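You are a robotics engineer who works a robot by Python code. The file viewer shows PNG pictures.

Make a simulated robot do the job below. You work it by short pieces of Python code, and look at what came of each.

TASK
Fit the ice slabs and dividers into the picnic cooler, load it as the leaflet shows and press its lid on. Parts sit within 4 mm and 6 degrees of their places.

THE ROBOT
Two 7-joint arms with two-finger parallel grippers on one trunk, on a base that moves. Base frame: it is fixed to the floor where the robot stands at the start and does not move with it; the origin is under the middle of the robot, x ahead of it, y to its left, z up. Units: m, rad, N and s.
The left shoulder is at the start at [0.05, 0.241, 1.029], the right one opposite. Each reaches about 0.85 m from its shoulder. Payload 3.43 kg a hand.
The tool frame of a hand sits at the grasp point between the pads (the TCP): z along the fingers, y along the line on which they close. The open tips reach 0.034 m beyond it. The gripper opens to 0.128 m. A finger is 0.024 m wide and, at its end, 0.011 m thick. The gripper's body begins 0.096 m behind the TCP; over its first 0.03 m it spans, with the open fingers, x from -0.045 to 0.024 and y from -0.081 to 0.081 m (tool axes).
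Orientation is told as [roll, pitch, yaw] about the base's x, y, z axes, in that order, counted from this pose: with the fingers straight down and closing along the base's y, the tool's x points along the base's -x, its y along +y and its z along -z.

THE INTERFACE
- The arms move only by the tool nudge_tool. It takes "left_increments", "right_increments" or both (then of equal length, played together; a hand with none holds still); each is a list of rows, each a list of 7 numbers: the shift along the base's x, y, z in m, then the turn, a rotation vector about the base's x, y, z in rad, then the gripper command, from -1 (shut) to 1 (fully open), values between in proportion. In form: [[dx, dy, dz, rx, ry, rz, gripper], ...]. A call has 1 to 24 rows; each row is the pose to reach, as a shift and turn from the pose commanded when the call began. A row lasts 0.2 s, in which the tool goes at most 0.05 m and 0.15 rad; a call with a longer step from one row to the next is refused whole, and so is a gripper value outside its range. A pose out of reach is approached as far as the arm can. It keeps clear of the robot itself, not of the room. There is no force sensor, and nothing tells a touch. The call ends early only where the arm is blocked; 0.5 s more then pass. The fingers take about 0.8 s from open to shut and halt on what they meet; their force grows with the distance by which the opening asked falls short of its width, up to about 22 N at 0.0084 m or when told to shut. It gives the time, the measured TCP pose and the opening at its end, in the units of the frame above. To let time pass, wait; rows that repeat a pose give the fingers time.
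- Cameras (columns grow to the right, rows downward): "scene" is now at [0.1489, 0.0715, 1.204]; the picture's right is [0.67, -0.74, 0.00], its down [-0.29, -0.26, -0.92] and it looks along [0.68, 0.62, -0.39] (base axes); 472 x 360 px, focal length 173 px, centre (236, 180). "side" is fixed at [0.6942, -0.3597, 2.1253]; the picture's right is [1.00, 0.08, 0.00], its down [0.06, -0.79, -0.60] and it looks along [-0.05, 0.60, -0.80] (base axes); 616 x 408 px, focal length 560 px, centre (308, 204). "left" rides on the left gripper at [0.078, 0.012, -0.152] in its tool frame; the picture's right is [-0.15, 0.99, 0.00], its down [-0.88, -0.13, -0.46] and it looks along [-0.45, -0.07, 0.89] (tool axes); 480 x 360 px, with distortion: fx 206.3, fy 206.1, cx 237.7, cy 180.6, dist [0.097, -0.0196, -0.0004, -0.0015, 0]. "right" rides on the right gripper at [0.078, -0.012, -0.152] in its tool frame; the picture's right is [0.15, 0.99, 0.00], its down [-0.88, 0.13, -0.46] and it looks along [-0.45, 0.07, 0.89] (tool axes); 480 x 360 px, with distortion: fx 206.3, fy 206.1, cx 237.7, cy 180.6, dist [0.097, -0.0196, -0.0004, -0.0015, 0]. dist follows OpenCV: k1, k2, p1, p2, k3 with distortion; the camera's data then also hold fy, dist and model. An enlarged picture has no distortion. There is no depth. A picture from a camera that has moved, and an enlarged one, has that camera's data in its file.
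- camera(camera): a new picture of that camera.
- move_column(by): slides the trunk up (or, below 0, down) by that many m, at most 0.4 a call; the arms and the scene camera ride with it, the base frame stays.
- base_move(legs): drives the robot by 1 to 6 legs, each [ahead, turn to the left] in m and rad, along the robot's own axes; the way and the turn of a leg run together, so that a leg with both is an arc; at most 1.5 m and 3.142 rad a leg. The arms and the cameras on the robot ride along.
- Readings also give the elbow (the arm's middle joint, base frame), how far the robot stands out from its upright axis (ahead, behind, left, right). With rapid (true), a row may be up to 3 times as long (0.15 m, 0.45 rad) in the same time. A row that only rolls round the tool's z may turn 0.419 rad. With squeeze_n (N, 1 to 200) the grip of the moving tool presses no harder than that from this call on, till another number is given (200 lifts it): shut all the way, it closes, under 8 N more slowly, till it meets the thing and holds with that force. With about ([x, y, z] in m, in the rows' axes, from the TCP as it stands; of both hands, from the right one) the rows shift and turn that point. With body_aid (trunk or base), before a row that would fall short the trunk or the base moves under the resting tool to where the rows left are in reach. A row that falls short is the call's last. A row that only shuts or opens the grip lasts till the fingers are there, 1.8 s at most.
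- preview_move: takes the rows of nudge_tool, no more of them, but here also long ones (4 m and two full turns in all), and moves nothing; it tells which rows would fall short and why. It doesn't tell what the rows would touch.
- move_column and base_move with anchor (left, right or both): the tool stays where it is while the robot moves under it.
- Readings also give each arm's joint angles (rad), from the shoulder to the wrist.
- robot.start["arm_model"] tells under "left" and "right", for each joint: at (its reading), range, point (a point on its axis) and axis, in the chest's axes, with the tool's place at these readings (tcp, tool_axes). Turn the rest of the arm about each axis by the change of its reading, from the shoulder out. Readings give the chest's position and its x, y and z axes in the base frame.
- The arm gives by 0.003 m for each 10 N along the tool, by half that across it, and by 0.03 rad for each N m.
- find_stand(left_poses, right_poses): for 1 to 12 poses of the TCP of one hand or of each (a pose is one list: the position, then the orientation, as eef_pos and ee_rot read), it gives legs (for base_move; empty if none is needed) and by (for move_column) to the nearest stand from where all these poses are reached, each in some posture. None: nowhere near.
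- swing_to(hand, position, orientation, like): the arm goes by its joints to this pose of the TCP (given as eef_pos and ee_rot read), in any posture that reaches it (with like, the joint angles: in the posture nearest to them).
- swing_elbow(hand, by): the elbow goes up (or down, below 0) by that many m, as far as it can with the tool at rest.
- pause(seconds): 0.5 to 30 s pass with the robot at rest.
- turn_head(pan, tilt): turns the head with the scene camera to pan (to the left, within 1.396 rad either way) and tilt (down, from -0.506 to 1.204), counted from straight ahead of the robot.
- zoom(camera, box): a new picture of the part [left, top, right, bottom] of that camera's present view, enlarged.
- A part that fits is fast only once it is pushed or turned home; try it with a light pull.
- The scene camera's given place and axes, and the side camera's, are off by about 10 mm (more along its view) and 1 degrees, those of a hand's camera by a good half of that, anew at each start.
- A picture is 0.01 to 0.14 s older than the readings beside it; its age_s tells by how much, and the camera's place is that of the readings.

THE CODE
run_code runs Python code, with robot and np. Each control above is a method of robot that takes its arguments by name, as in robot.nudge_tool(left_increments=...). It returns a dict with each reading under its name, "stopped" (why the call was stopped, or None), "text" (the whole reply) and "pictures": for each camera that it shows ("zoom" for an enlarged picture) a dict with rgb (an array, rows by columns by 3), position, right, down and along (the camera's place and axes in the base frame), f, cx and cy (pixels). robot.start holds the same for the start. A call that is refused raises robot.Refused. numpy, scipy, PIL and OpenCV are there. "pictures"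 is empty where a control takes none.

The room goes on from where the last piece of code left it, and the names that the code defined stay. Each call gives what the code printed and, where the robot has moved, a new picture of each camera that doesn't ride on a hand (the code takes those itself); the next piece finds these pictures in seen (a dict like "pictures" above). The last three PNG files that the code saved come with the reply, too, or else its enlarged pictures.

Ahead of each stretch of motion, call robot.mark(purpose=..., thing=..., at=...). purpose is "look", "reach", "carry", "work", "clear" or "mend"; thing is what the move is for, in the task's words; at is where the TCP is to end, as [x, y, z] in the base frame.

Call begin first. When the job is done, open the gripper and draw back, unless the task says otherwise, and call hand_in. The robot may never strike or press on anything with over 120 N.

Request:
begin()

```text
The code runs in /workdir/runs/start0.
clock: 0.0
left_eef_pos: [0.3007, 0.3223, 1.1652]
left_ee_rot: [0.001, -0.002, -0.001]
left_width: 0.1281
left_joint angles: [-0.012, 2.37, 0.693, 1.585, -0.644, 2.011, -2.597]
left_elbow: [0.0685, 0.4467, 1.2603]
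right_eef_pos: [0.3727, 0.0278, 1.1206]
right_ee_rot: [-0.002, -0.001, -0.001]
right_width: 0.128
right_joint angles: [2.218, 0.019, -1.332, 1.157, -1.023, 2.011, -1.798]
right_elbow: [0.2979, -0.2258, 1.2212]
trunk travel left (down, up): [-0.2, 0.201]
robot x, y, heading: [0.0022, -0.0025, -0.003]
stands out: [0.417, 0.28, 0.522, 0.296]
chest position: [-0.0005, -0.0007, 1.0289]
chest axes: [[1.0, 0.0, 0.0], [0.0, 1.0, 0.0], [0.0, 0.0, 1.0]]
head pan, tilt: [0.737, 0.405]
at 0 s; pictures: scene, side
```

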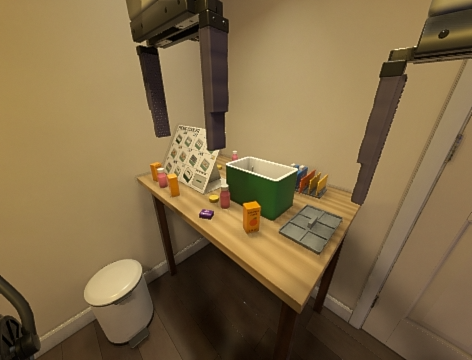

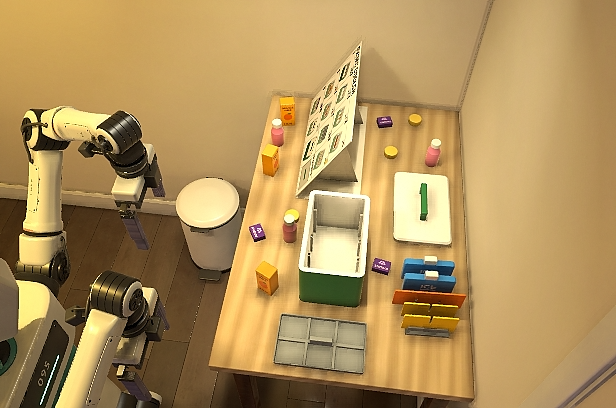

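```python
print(robot.start.keys())
for k,v in robot.start.items():
    if k not in('pictures','text'): print(k, v)
for k,v in robot.start['pictures'].items():
    print(k,{a:b for a,b in v.items() if a!='rgb'})
from PIL import Image
def save(p,name,s=1):
    im=Image.fromarray(p['rgb'])
    if s!=1: im=im.resize((int(im.width*s),int(im.height*s)),Image.LANCZOS)
    im.save(name)
r=robot.zoom(camera='scene',box=[155,118,235,198]); print(r['text']); z1=r['pictures']['zoom']; save(z1,'z1.png')
r=robot.zoom(camera='side',box=[280,30,400,210]); z2=r['pictures']['zoom']; save(z2,'z2.png')
r=robot.zoom(camera='side',box=[230,160,490,400]); z3=r['pictures']['zoom']; save(z3,'z3.png')
print(z1['rgb'].shape,z2['rgb'].shape,z3['rgb'].shape)
```

```text
dict_keys(['stopped', 'text', 'clock', 'left_eef_pos', 'left_ee_rot', 'left_width', 'left_joint angles', 'left_elbow', 'right_eef_pos', 'right_ee_rot', 'right_width', 'right_joint angles', 'right_elbow', 'trunk travel left (down, up)', 'robot x, y, heading', 'stands out', 'chest position', 'chest axes', 'head pan, tilt', 'pictures', 'arm_model'])
stopped None
clock 0.0
left_eef_pos [0.3007, 0.3223, 1.1652]
left_ee_rot [0.001, -0.002, -0.001]
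left_width 0.1281
left_joint angles [-0.012, 2.37, 0.693, 1.585, -0.644, 2.011, -2.597]
left_elbow [0.0685, 0.4467, 1.2603]
right_eef_pos [0.3727, 0.0278, 1.1206]
right_ee_rot [-0.002, -0.001, -0.001]
right_width 0.128
right_joint angles [2.218, 0.019, -1.332, 1.157, -1.023, 2.011, -1.798]
right_elbow [0.2979, -0.2258, 1.2212]
trunk travel left (down, up) [-0.2, 0.201]
robot x, y, heading [0.0022, -0.0025, -0.003]
stands out [0.417, 0.28, 0.522, 0.296]
chest position [-0.0005, -0.0007, 1.0289]
chest axes [[1.0, 0.0, 0.0], [0.0, 1.0, 0.0], [0.0, 0.0, 1.0]]
head pan, tilt [0.737, 0.405]
arm_model {'left': {'at': [-0.01239, 2.37051, 0.69272, 1.58511, -0.64455, 2.00992, -2.5974], 'range': [[-1.15192, 2.96706], [-0.40143, 2.56563], [-2.56563, 2.56563], [0.03491, 2.51327], [-2.86234, 2.86234], [-2.00713, 2.00713], [-3.00197, 3.00197]], 'point': [[0.05, 0.1768, 0.0], [0.05, 0.2412, 0.0], [0.0508, 0.306, 0.0667], [0.0682, 0.4481, 0.231], [0.143, 0.4169, 0.2863], [0.3011, 0.3215, 0.373], [0.301, 0.3215, 0.318]], 'axis': [[0.0, -1.0, 0.0], [0.9999, 0.0, -0.0123], [-0.0088, -0.697, -0.7171], [0.632, 0.5518, -0.5442], [-0.7747, 0.4679, -0.4252], [0.5172, 0.8559, -0.0004], [0.0002, 0.0004, 1.0]], 'slides': [False, False, False, False, False, False, False], 'tcp': [0.301, 0.3214, 0.137], 'tool_axes': [[-1.0, -0.0007, 0.0002], [-0.0007, 1.0, -0.0004], [-0.0002, -0.0004, -1.0]]}, 'right': {'at': [2.21779, 0.02007, -1.33186, 1.15803, -1.02311, 2.00992, -1.79804], 'range': [[-1.15192, 2.96706], [-0.40143, 2.56563], [-2.56563, 2.56563], [0.03491, 2.51327], [-2.86234, 2.86234], [-2.00713, 2.00713], [-3.00197, 3.00197]], 'point': [[0.05, -0.1767, 0.0], [0.05, -0.2411, 0.0], [0.1242, -0.243, 0.056], [0.2948, -0.2279, 0.1908], [0.3299, -0.1515, 0.2411], [0.3715, 0.0284, 0.3279], [0.3715, 0.0284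, 0.2729]], 'axis': [[0.0, -1.0, 0.0], [0.6028, 0.0, -0.7979], [0.7977, -0.0201, 0.6027], [-0.5894, -0.2366, 0.7724], [0.2036, 0.8818, 0.4255], [-0.9743, 0.2252, -0.0004], [0.0005, 0.0003, -1.0]], 'slides': [False, False, False, False, False, False, False], 'tcp': [0.3716, 0.0285, 0.0919], 'tool_axes': [[-1.0, 0.0, -0.0005], [0.0, 1.0, 0.0003], [0.0005, 0.0003, -1.0]]}}
scene {'position': array([0.1489, 0.0715, 1.204 ]), 'right': array([ 0.6712, -0.7412,  0.    ]), 'down': array([-0.2926, -0.2649, -0.9188]), 'along': array([ 0.6811,  0.6167, -0.3947]), 'f': 173.1, 'cx': 236.0, 'cy': 180.0, 'age_s': 0.027}
right {'position': array([0.2946, 0.0163, 1.2719]), 'right': array([-1.452e-01,  9.894e-01,  9.000e-04]), 'down': array([0.8801, 0.1287, 0.457 ]), 'along': array([ 0.4521,  0.0672, -0.8895]), 'f': 206.3, 'cx': 237.7, 'cy': 180.6, 'fy': 206.1, 'dist': array([ 0.097 , -0.0196, -0.0004, -0.0015,  0.    ]), 'model': 'radial', 'age_s': 0.023}
left {'position': array([0.2236, 0.3329, 1.3168]), 'right': array([1.460e-01, 9.893e-01, 3.000e-04]), 'down': array([ 0.8809, -0.1302,  0.4551]), 'along': array([ 0.4503, -0.0663, -0.8905]), 'f': 206.3, 'cx': 237.7, 'cy': 180.6, 'fy': 206.1, 'dist': array([ 0.097 , -0.0196, -0.0004, -0.0015,  0.    ]), 'model': 'radial', 'age_s': 0.042}
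side {'position': array([ 0.6942, -0.3597,  2.1253]), 'right': array([0.9969, 0.0792, 0.    ]), 'down': array([ 0.0631, -0.7946, -0.6039]), 'along': array([-0.0478,  0.602 , -0.7971]), 'f': 560.5, 'cx': 308.0, 'cy': 204.0, 'age_s': 0.051}
4.50 times; it has an f, cx and cy of its own
(360, 472, 3) (408, 616, 3) (408, 616, 3)
at 0 s; pictures: z1.png, z2.png, z3.png
```

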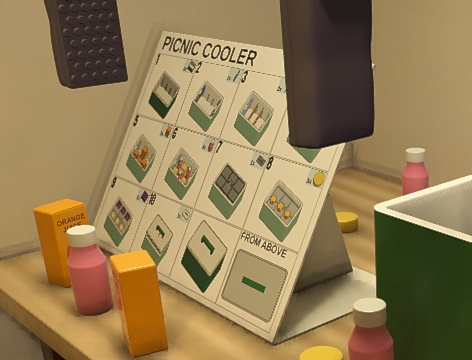

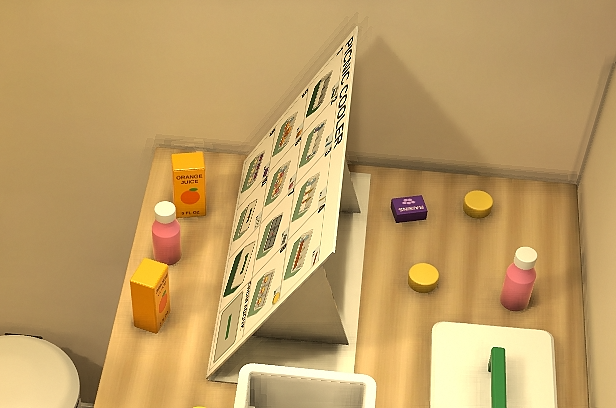

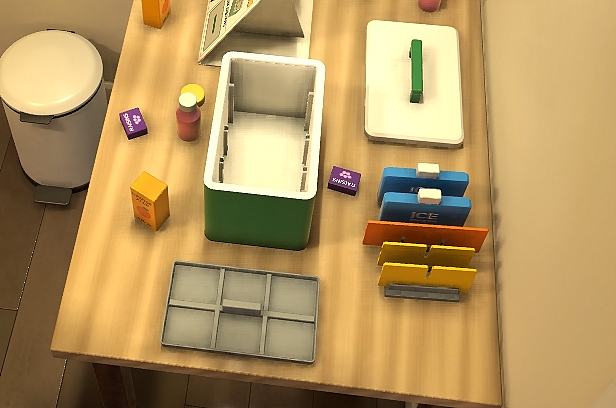

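```python
r=robot.zoom(camera='scene',box=[165,124,225,170]); z=r['pictures']['zoom']; save(z,'z1.png',3); print(r['text'])
r=robot.zoom(camera='scene',box=[165,150,225,196]); z=r['pictures']['zoom']; save(z,'z2.png',3)
r=robot.camera(camera='left'); save(r['pictures']['left'],'l.png',2)
```

```text
7.83 times; it has an f, cx and cy of its own
at 0 s; pictures: z1.png, z2.png, l.png
```

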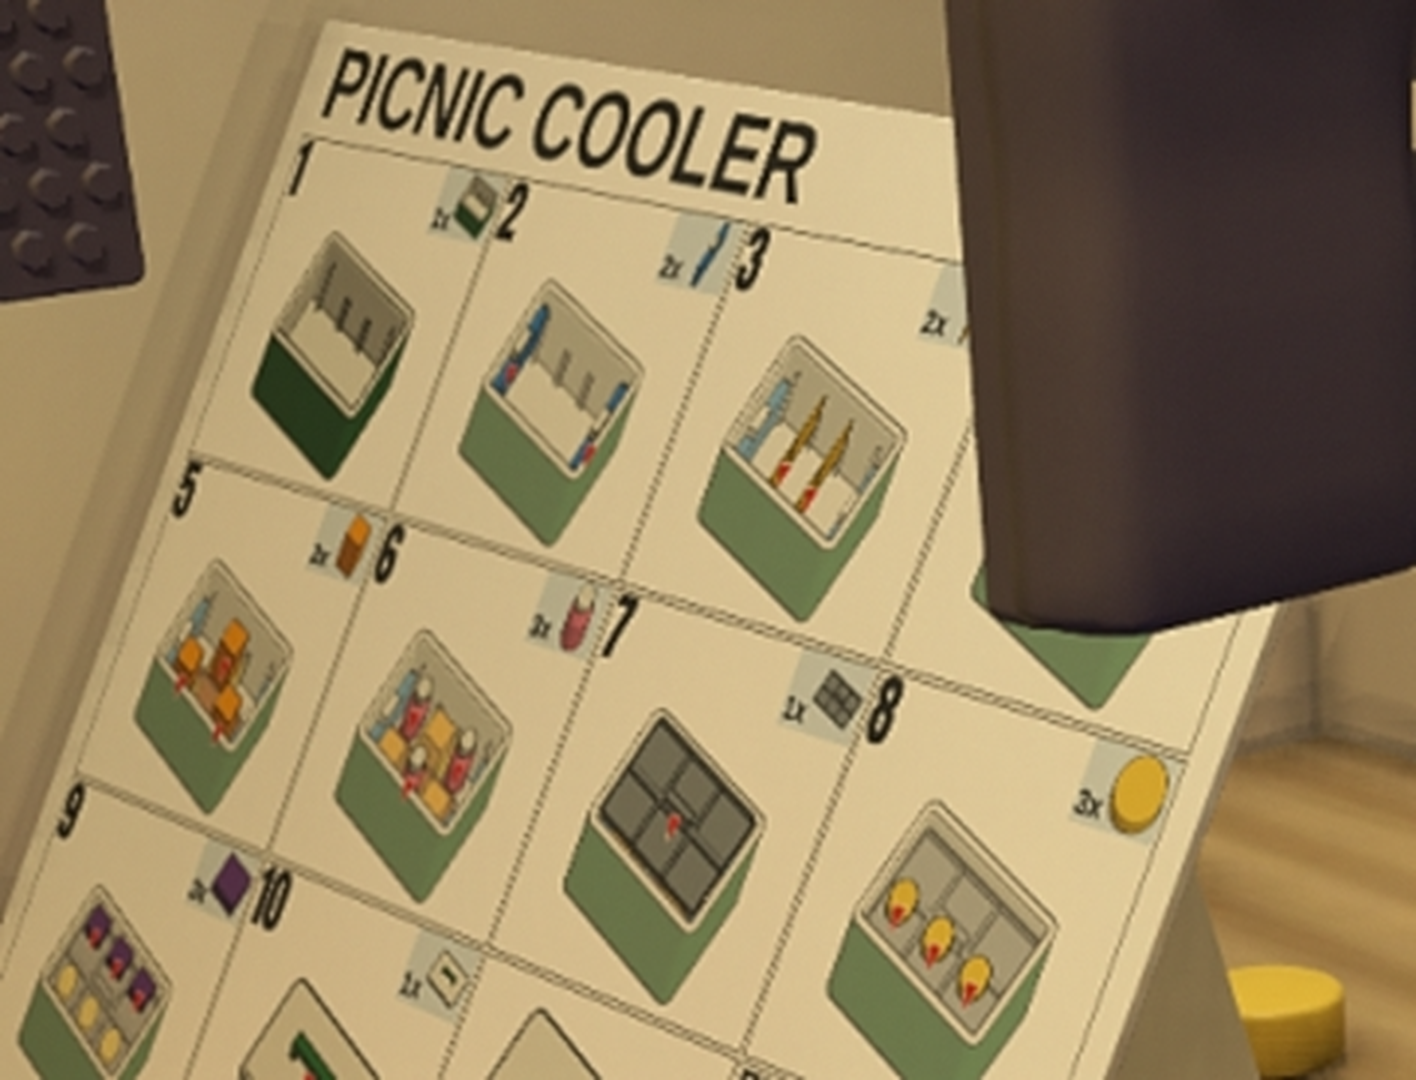

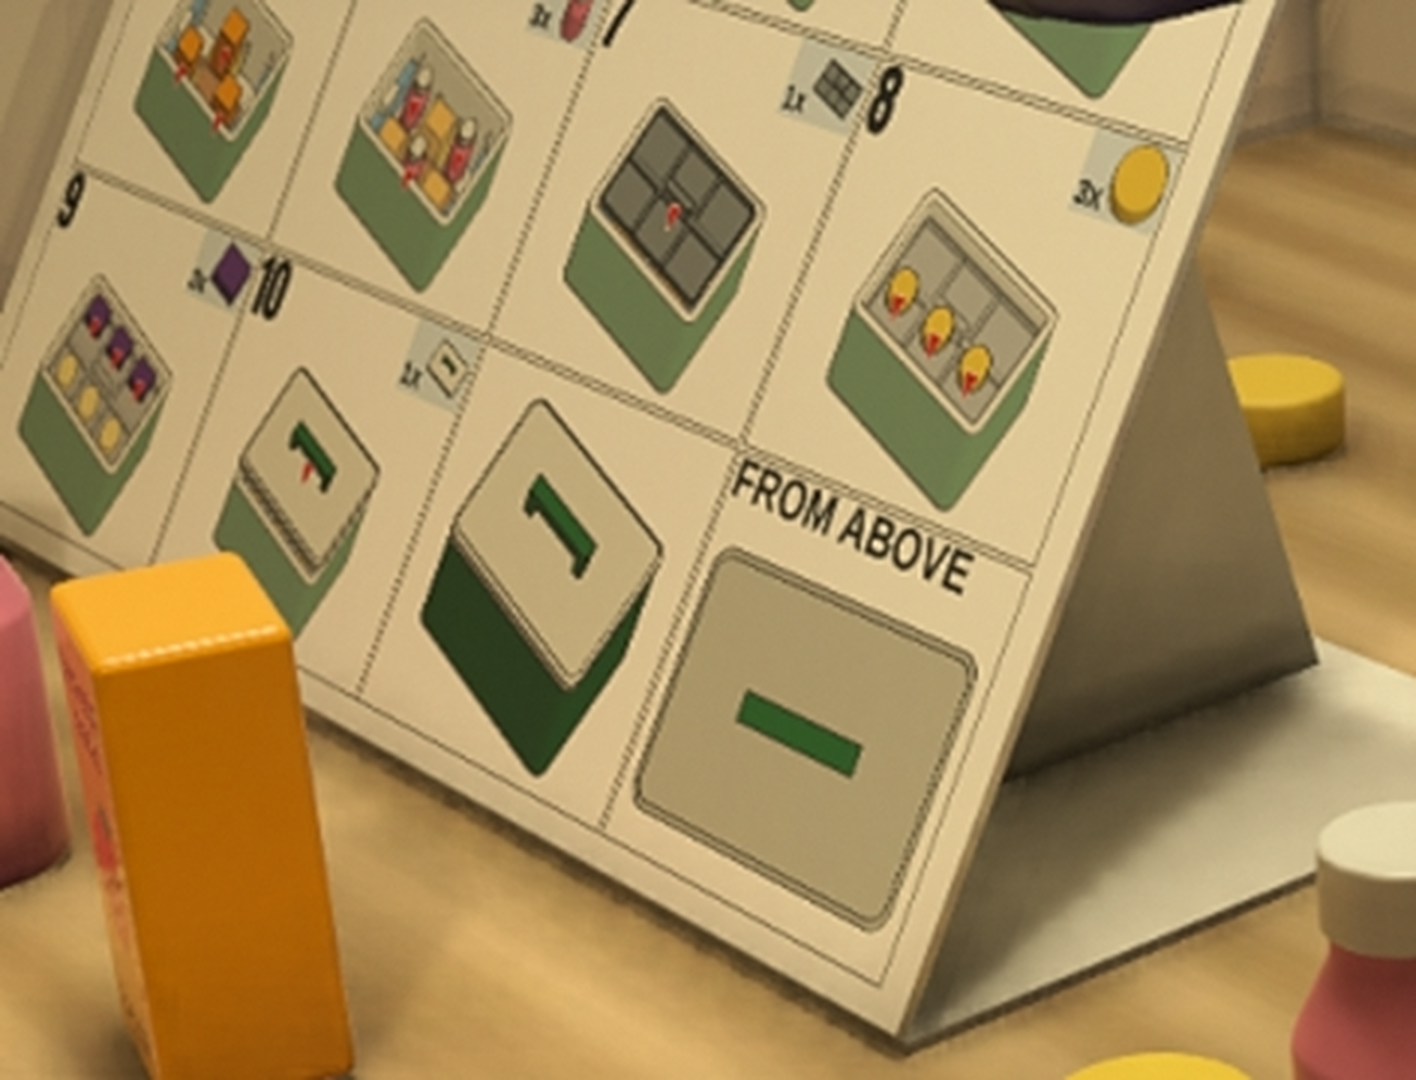

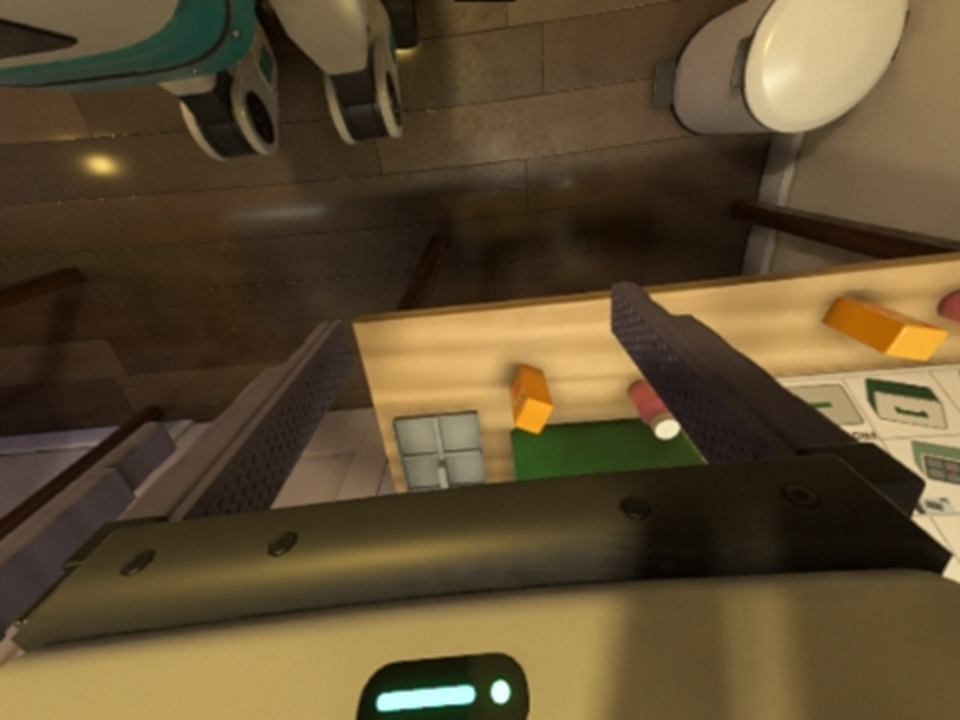

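```python
import cv2
from PIL import ImageDraw
from scipy.spatial.transform import Rotation as Rot
from scipy.optimize import least_squares
np.set_printoptions(precision=4,suppress=True,linewidth=160)
def Rc(p): 
    R=np.array([p['right'],p['down'],p['along']],float).T
    U,_,Vt=np.linalg.svd(R); return U@Vt
def ray(p,u,v):
    if p.get('dist') is not None:
        K=np.array([[p['f'],0,p['cx']],[0,p.get('fy',p['f']),p['cy']],[0,0,1]])
        x,y=cv2.undistortPointsIter(np.array([[[u,v]]],float),K,np.array(p['dist'],float),None,None,(cv2.TERM_CRITERIA_COUNT|cv2.TERM_CRITERIA_EPS,50,1e-9))[0,0]
    else:
        x=(u-p['cx'])/p['f']; y=(v-p['cy'])/p.get('fy',p['f'])
    d=Rc(p)@np.array([x,y,1.]); return np.array(p['position'],float),d/np.linalg.norm(d)
def onz(p,u,v,z):
    o,d=ray(p,u,v); return o+d*(z-o[2])/d[2]
def tri(obs):
    A=np.zeros((3,3));b=np.zeros(3);rs=[]
    for p,u,v in obs:
        o,d=ray(p,u,v);M=np.eye(3)-np.outer(d,d);A+=M;b+=M@o;rs.append((o,M))
    X=np.linalg.solve(A,b); return X,[round(float(np.linalg.norm(M@(X-o))),4) for o,M in rs]
def proj(p,X):
    X=np.atleast_2d(X); c=(X-p['position'])@Rc(p); x=c[:,0]/c[:,2];y=c[:,1]/c[:,2]
    if p.get('dist') is not None:
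        k1,k2,p1,p2,k3=p['dist'];r2=x*x+y*y;g=1+k1*r2+k2*r2*r2+k3*r2**3
        x,y=x*g+2*p1*x*y+p2*(r2+2*x*x),y*g+p1*(r2+2*y*y)+2*p2*x*y
    return np.stack([p['f']*x+p['cx'],p.get('fy',p['f'])*y+p['cy']],1)
def zoom(cam,box,name=None,s=2):
    p=robot.zoom(camera=cam,box=[int(b) for b in box])['pictures']['zoom']
    if name: save(p,name,s)
    return p
S0=robot.start['pictures']['scene'];D0=robot.start['pictures']['side']
a=zoom('scene',[215,140,345,260],'z1.png',3)
b=zoom('side',[285,180,400,315],'z2.png',3)
c=zoom('side',[375,245,485,345],'z3.png',2)
print({k:v for k,v in a.items() if k!='rgb'})
print({k:v for k,v in b.items() if k!='rgb'})
print({k:v for k,v in c.items() if k!='rgb'})
print(tri([(S0,301,310),(D0,210,368)]))
print(tri([(S0,137,177),(D0,272,95)]))
print(tri([(S0,360,205),(D0,473,397)]))
```

```text
{'position': array([0.1489, 0.0715, 1.204 ]), 'right': array([ 0.6712, -0.7412,  0.    ]), 'down': array([-0.2926, -0.2649, -0.9188]), 'along': array([ 0.6811,  0.6167, -0.3947]), 'f': 519.4, 'cx': 104.0, 'cy': 120.0, 'age_s': 0.027}
{'position': array([ 0.6942, -0.3597,  2.1253]), 'right': array([0.9969, 0.0792, 0.    ]), 'down': array([ 0.0631, -0.7946, -0.6039]), 'along': array([-0.0478,  0.602 , -0.7971]), 'f': 1693.9, 'cx': 203.7, 'cy': 72.5, 'age_s': 0.051}
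{'position': array([ 0.6942, -0.3597,  2.1253]), 'right': array([0.9969, 0.0792, 0.    ]), 'down': array([ 0.0631, -0.7946, -0.6039]), 'along': array([-0.0478,  0.602 , -0.7971]), 'f': 2286.8, 'cx': -189.8, 'cy': -167.3, 'age_s': 0.051}
(array([0.4164, 0.1244, 0.7977]), [0.0007, 0.0007])
(array([0.4496, 1.0829, 0.8301]), [0.01, 0.01])
(array([1.0522, 0.1106, 0.7789]), [0.0009, 0.0009])
at 0 s; pictures: z1.png, z2.png, z3.png
```

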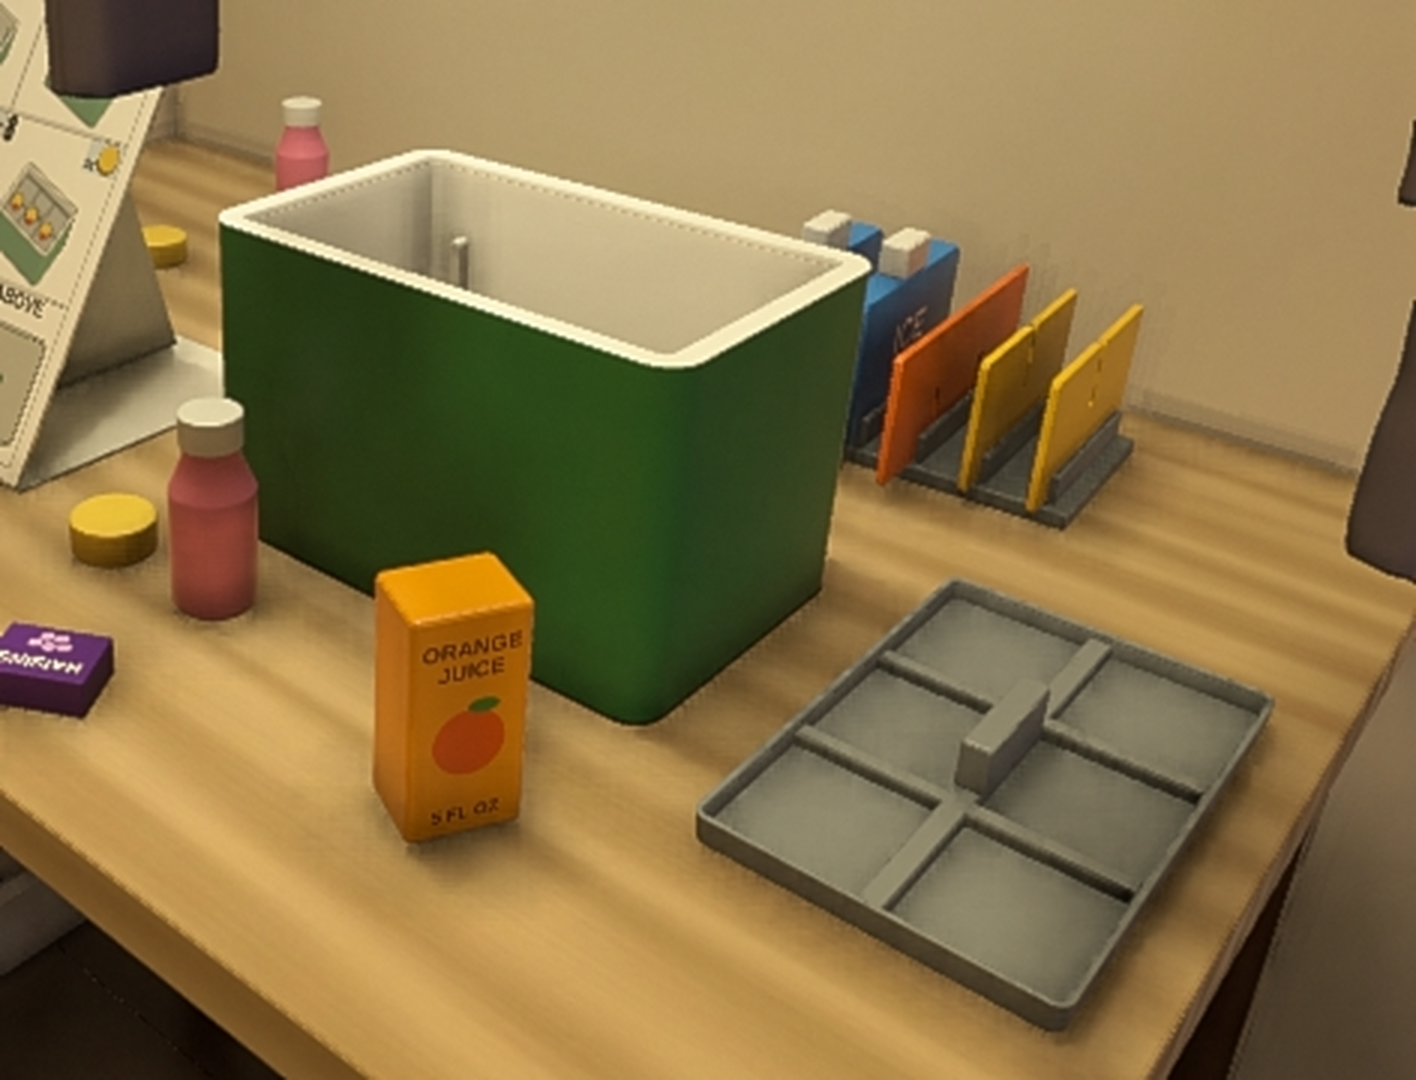

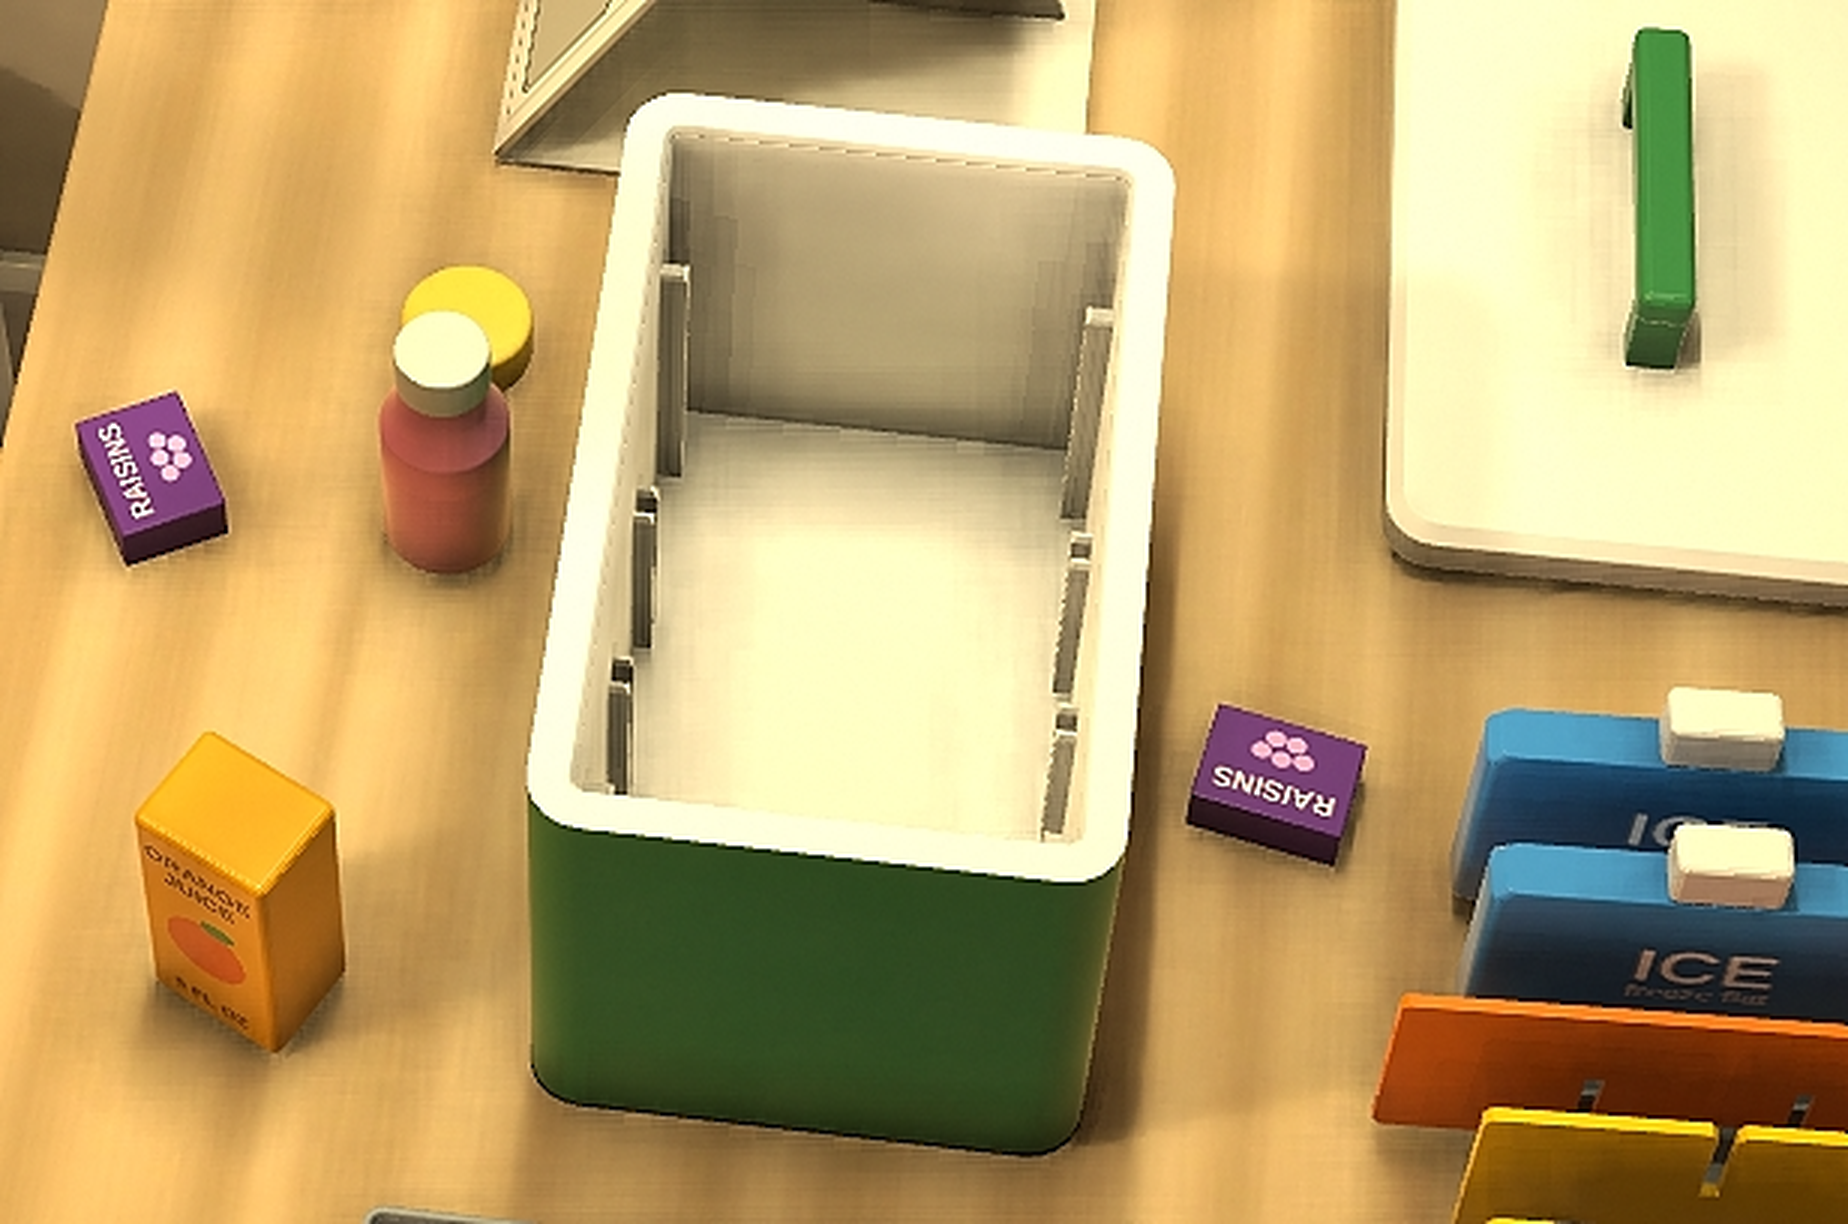

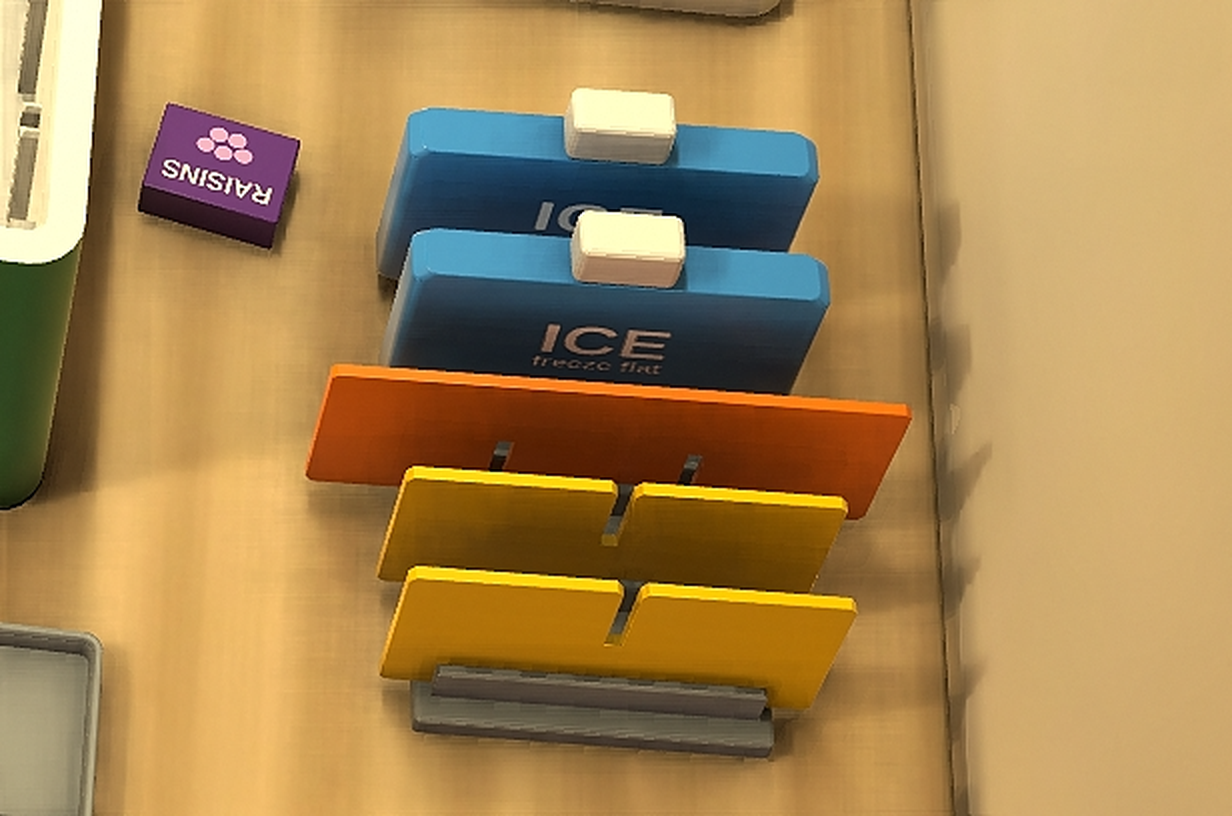

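```python
def T(name,pa,pb,A=a,B=b,sa=3,sb=3):
    X,e=tri([(A,(pa[0]+.5)/sa-.5,(pa[1]+.5)/sa-.5),(B,(pb[0]+.5)/sb-.5,(pb[1]+.5)/sb-.5)]); print(name,X,e); return X
T('juice top c1',(411,625),(263,893))
T('juice top c2',(532,598),(335,810))
T('juice top c3',(490,551),(210,731))
T('juice top c4',(377,573),(135,820))
T('juice bot',(410,842),(274,1052))
T('cap',(210,410),(441,349))
T('raisin',(114,640),(177,392))
T('cheese',(113,514),(467,318))
T('rib top',(461,239),(1099,313))
T('cooler rim near-right',(675,362),(540,815))
T('cooler rim near-left',(222,216),(640,105))
T('cooler rim far-left',(430,152),(1162,152))
T('cooler rim far-right',(869,263),(1115,870))
T('ice1 cap',(828,217),(622,106),B=c,sb=2)
T('ice2 cap',(906,238),(631,230),B=c,sb=2)
T('orange near',(897,356),(333,368),B=c,sb=2)
T('orange far',(1024,267),(909,409),B=c,sb=2)
T('orange nearbot',(880,484),(306,477),B=c,sb=2)
T('y1 near',(983,362),(410,471),B=c,sb=2)
T('y1 far',(1073,290),(846,501),B=c,sb=2)
T('y2 near',(1057,379),(411,571),B=c,sb=2)
T('y2 far',(1139,306),(855,603),B=c,sb=2)
T('y2 nearbot',(1032,511),(381,676),B=c,sb=2)
for n,(u,v) in dict(bin_top=(208,203),bin_pedal=(210,276)).items():
    print(n,onz(D0,u,v,0.0),onz(D0,u,v,0.35))
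print(tri([(S0,113,280),(D0,208,202)]), tri([(S0,140,340),(D0,210,276)]))
for u,v in[(30,345),(35,330),(0,275),(172,275),(317,312),(284,358)]: print(onz(S0,u,v,0))
for u,v in[(20,345),(0,275)]: print(onz(S0,u,v,0.3),onz(S0,u,v,0.5))
for u,v in[(30,200),(150,212),(260,225)]: print(onz(D0,u,v,0))
zoom('scene',[0,240,160,360],'z1.png',2)
zoom('side',[230,80,470,300],'z2.png',2)
r=robot.camera(camera='right'); save(r['pictures']['right'],'l.png',2)
```

```text
juice top c1 [0.536  0.3554 0.8826] [0.0175, 0.0175]
juice top c2 [0.5621 0.3444 0.9042] [0.0062, 0.0062]
juice top c3 [0.5301 0.3436 0.9394] [0.0081, 0.0081]
juice top c4 [0.5039 0.3486 0.9239] [0.0144, 0.0144]
juice bot [0.5356 0.355  0.7848] [0.0154, 0.0154]
cap [0.5728 0.5087 0.916 ] [0.0061, 0.0061]
raisin [0.4955 0.5108 0.8502] [0.0134, 0.0134]
cheese [0.572  0.5759 0.8402] [0.0067, 0.0067]
rib top [0.7636 0.5185 0.9428] [0.0069, 0.0069]
cooler rim near-right [0.6208 0.3169 0.9789] [0.0054, 0.0054]
cooler rim near-left [0.6272 0.5536 0.9806] [0.0064, 0.0064]
cooler rim far-left [0.7777 0.5506 0.9794] [0.0074, 0.0074]
cooler rim far-right [0.7709 0.3115 0.9788] [0.0047, 0.0047]
ice1 cap [0.9386 0.4017 0.9381] [0.0067, 0.0067]
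ice2 cap [0.9397 0.3589 0.9359] [0.0061, 0.0061]
orange near [0.8544 0.3225 0.9054] [0.0063, 0.0063]
orange far [1.0258 0.3225 0.9052] [0.0065, 0.0065]
orange nearbot [0.8547 0.3212 0.8361] [0.0059, 0.0059]
y1 near [0.8769 0.2898 0.9047] [0.0059, 0.0059]
y1 far [1.0045 0.2897 0.906 ] [0.0061, 0.0061]
y2 near [0.8763 0.2559 0.9064] [0.0054, 0.0054]
y2 far [1.0047 0.2568 0.9055] [0.0057, 0.0057]
y2 nearbot [0.877  0.2552 0.8364] [0.0053, 0.0053]
bin_top [0.0914 1.2136 0.    ] [0.1907 0.9545 0.35  ]
bin_pedal [0.1742 0.8214 0.    ] [0.2598 0.6269 0.35  ]
(array([0.1862, 0.9594, 0.3633]), [0.0098, 0.0098]) (array([0.185 , 0.7975, 0.0469]), [0.002, 0.002])
[-0.2269  1.2526  0.    ]
[-0.2068  1.3331  0.    ]
[-0.3796  2.0564  0.    ]
[0.5137 1.0698 0.    ]
[0.9975 0.1461 0.    ]
[0.6579 0.1962 0.    ]
[-0.1609  0.9888  0.3   ] [-0.0923  0.7858  0.5   ]
[-0.2479  1.5618  0.3   ] [-0.1601  1.2321  0.5   ]
[-0.7607  1.1641  0.    ]
[-0.1708  1.1394  0.    ]
[0.355  1.1063 0.    ]
at 0 s; pictures: z1.png, z2.png, l.png
```

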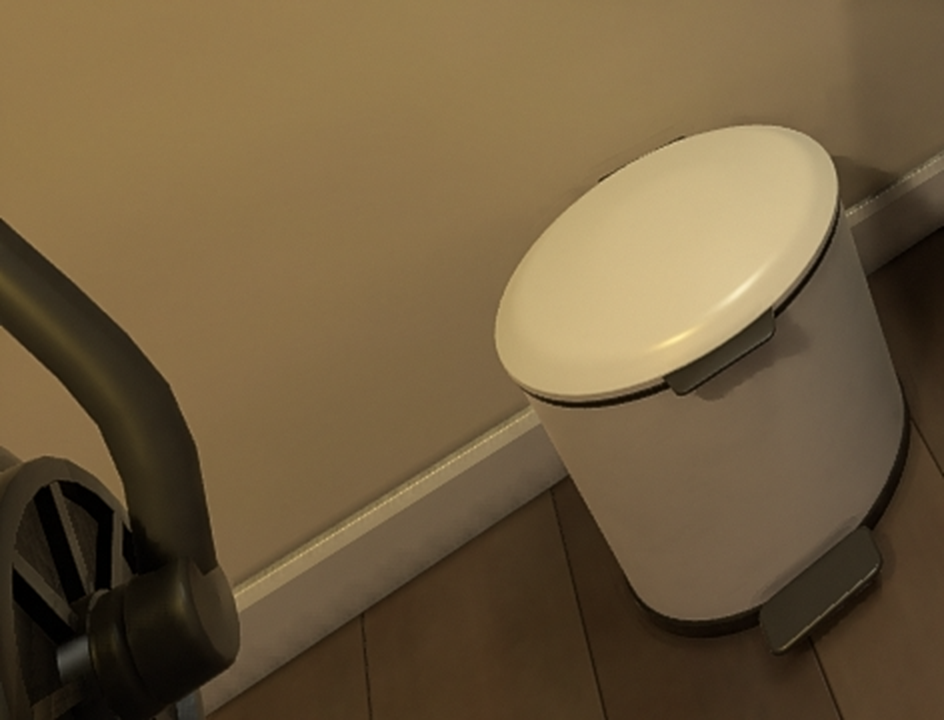

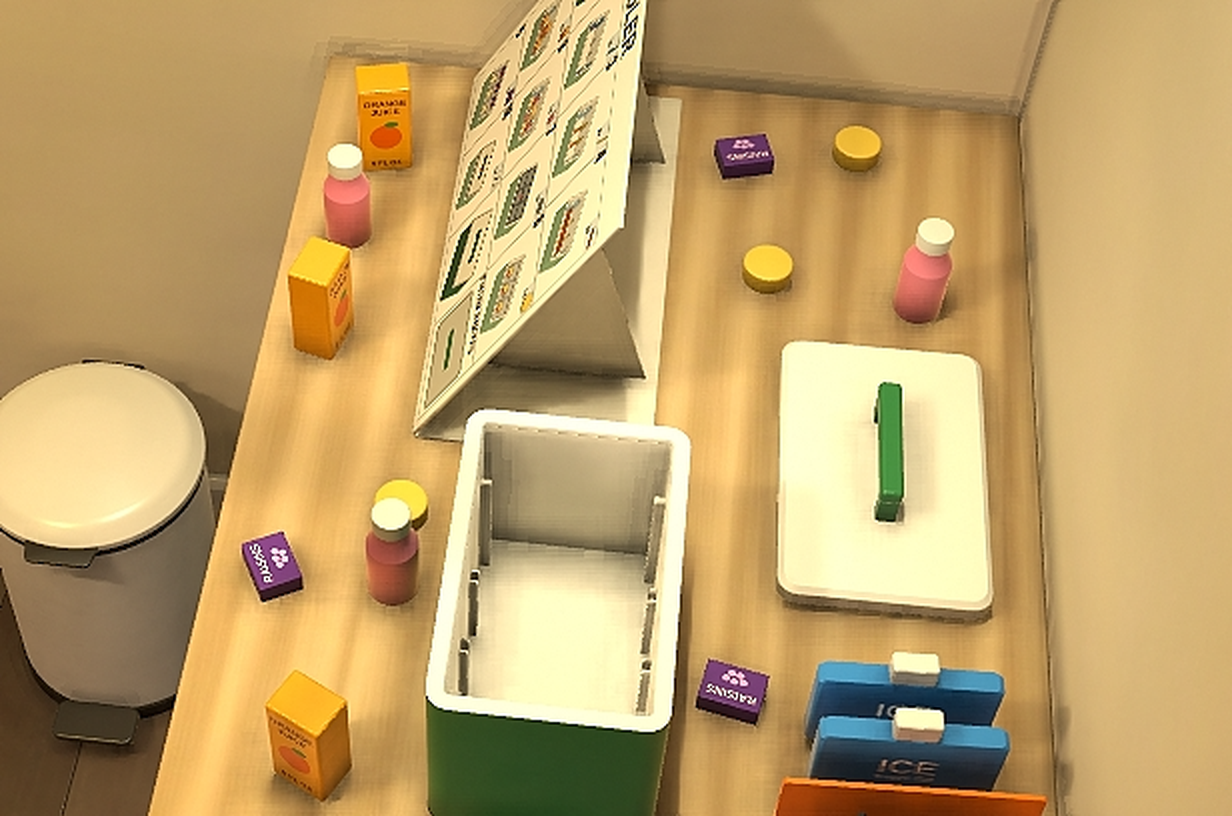

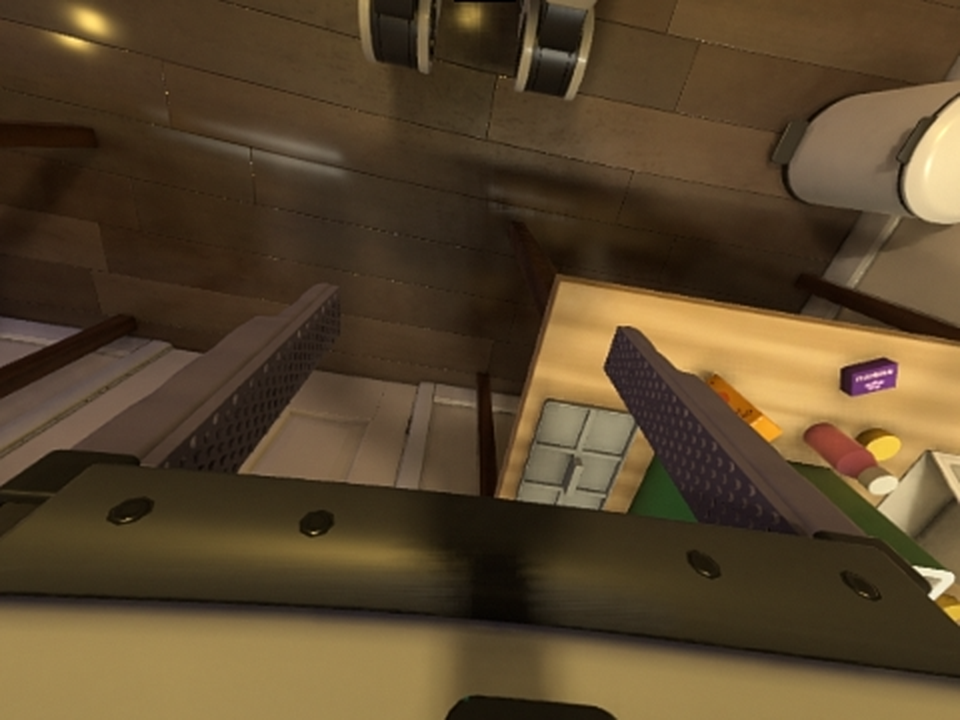

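```python
zb=zoom('side',[230,80,470,300])
def P(u,v,z,p=zb,s=2): return onz(p,(u+.5)/s-.5,(v+.5)/s-.5,z)
ZT=0.825
for n,(u,v,h) in dict(J3=(383,78,.095),B2=(345,155,.095),J2=(321,257,.095),J1=(307,698,.095),B1=(391,511,.095),C1=(401,500,.018),R1=(270,558,.016),R2=(735,684,.016),R3=(744,149,.016),C2=(857,143,.018),C3=(768,262,.018),B3=(935,231,.095),lid=(890,442,.05),lid1=(783,341,.02),lid2=(993,612,.02),leaf0=(415,433,0),leafbase=(682,99,0),tc1=(329,57,0),tc2=(1019,115,0)).items():
    print(n,P(u,v,ZT+h))
print('leaflet top L',tri([(S0,178.5,124.8),(D0,361.5,41.5)]))
print('leaflet top R (guess plane y=.665)');o,d=ray(zb,623/2,226/2);print(o+d*(0.665-o[1])/d[1])
print('tray',[onz(D0,u,v,ZT+.012) for u,v in[(280,314),(367,321),(364,373),(274,364)]])
print('table',[onz(D0,u,v,ZT) for u,v in[(210,368),(473,398)]])
pr=robot.camera(camera='right')['pictures']['right'];pl=robot.camera(camera='left')['pictures']['left']
for u,v in[(180,30),(218,35),(258,45),(290,48),(47,68),(67,162),(260,111),(400,140),(242,187)]: print(u,v,onz(pr,u,v,0),onz(pr,u,v,0.08))
for u,v in[(105,78),(137,75),(170,70),(200,66),(40,136),(78,205),(218,120),(368,104)]: print(u,v,onz(pl,u,v,0),onz(pl,u,v,0.08))
def fs(l=None,r=None):
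    kw={}
    if l: kw['left_poses']=l
    if r: kw['right_poses']=r
    try: 
        x=robot.find_stand(**kw); print(x['text'])
    except robot.Refused as e: print('refused',e)
fs(r=[[0.94,0.26,0.91,0,0,0],[0.94,0.40,0.94,0,0,0],[0.7,0.43,1.1,0,0,0]])
fs(l=[[0.94,0.26,0.91,0,0,0],[0.94,0.40,0.94,0,0,0],[0.7,0.43,1.1,0,0,0]])
fs(l=[[0.92,0.99,0.86,0,0,0]])
fs(l=[[0.98,0.82,0.9,0,0,0]])
zoom('side',[0,90,200,408],'z1.png',2)
```

```text
J3 [0.5243 0.9497 0.92  ]
B2 [0.5027 0.8558 0.92  ]
J2 [0.4966 0.7419 0.92  ]
J1 [0.5351 0.3436 0.92  ]
B1 [0.5759 0.5015 0.92  ]
C1 [0.5749 0.5674 0.843 ]
R1 [0.4821 0.5077 0.841 ]
R2 [0.8291 0.4255 0.841 ]
R3 [0.837  0.9705 0.841 ]
C2 [0.9354 0.9837 0.843 ]
C3 [0.8564 0.8361 0.843 ]
B3 [0.9791 0.8082 0.92  ]
lid [0.9429 0.628  0.875 ]
lid1 [0.8674 0.7486 0.845 ]
lid2 [1.017  0.4994 0.845 ]
leaf0 [0.5779 0.6467 0.825 ]
leafbase [0.7831 1.0468 0.825 ]
tc1 [0.4585 1.077  0.825 ]
tc2 [1.0851 1.05   0.825 ]
leaflet top L (array([0.7339, 1.055 , 1.09  ]), [0.0134, 0.0134])
leaflet top R (guess plane y=.665)
[0.7282 0.665  1.0544]
tray [array([0.5743, 0.2624, 0.837 ]), array([0.7923, 0.2606, 0.837 ]), array([0.7874, 0.1275, 0.837 ]), array([0.5742, 0.1325, 0.837 ])]
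table [array([0.4223, 0.1152, 0.825 ]), array([1.0399, 0.093 , 0.825 ])]
180 30 [ 0.166  -0.2842  0.    ] [ 0.1741 -0.2653  0.08  ]
218 35 [ 0.1553 -0.1005  0.    ] [ 0.1641 -0.0931  0.08  ]
258 45 [0.165  0.1026 0.    ] [0.1732 0.0972 0.08  ]
290 48 [0.1553 0.2654 0.    ] [0.1641 0.2497 0.08  ]
47 68 [ 0.4433 -0.9407  0.    ] [ 0.434  -0.8805  0.08  ]
67 162 [ 0.9663 -0.9677  0.    ] [ 0.9241 -0.9058  0.08  ]
260 111 [0.4689 0.1751 0.    ] [0.4579 0.1651 0.08  ]
400 140 [0.5269 1.0421 0.    ] [0.5123 0.9776 0.08  ]
242 187 [0.9868 0.1497 0.    ] [0.9433 0.1413 0.08  ]
105 78 [ 0.158  -0.3914  0.    ] [ 0.162  -0.3474  0.08  ]
137 75 [ 0.1634 -0.2166  0.    ] [ 0.1671 -0.1832  0.08  ]
170 70 [ 0.1619 -0.0318  0.    ] [ 0.1656 -0.0097  0.08  ]
200 66 [0.1646 0.1347 0.    ] [0.1682 0.1467 0.08  ]
40 136 [ 0.4138 -0.906   0.    ] [ 0.4022 -0.8307  0.08  ]
78 205 [ 0.9175 -0.9373  0.    ] [ 0.8753 -0.8602  0.08  ]
218 120 [0.4552 0.1762 0.    ] [0.4411 0.1857 0.08  ]
368 104 [0.5048 1.0594 0.    ] [0.4878 1.0152 0.08  ]
legs: [[0.0, 1.03], [0.4373, 0.0], [0.0, 0.541]]
by: 0.1
legs: [[0.0, -0.278], [0.546, 0.0], [0.0, 0.278]]
by: 0.1
legs: None
by: None
legs: None
by: None
at 0 s; pictures: scene, side, z1.png
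```

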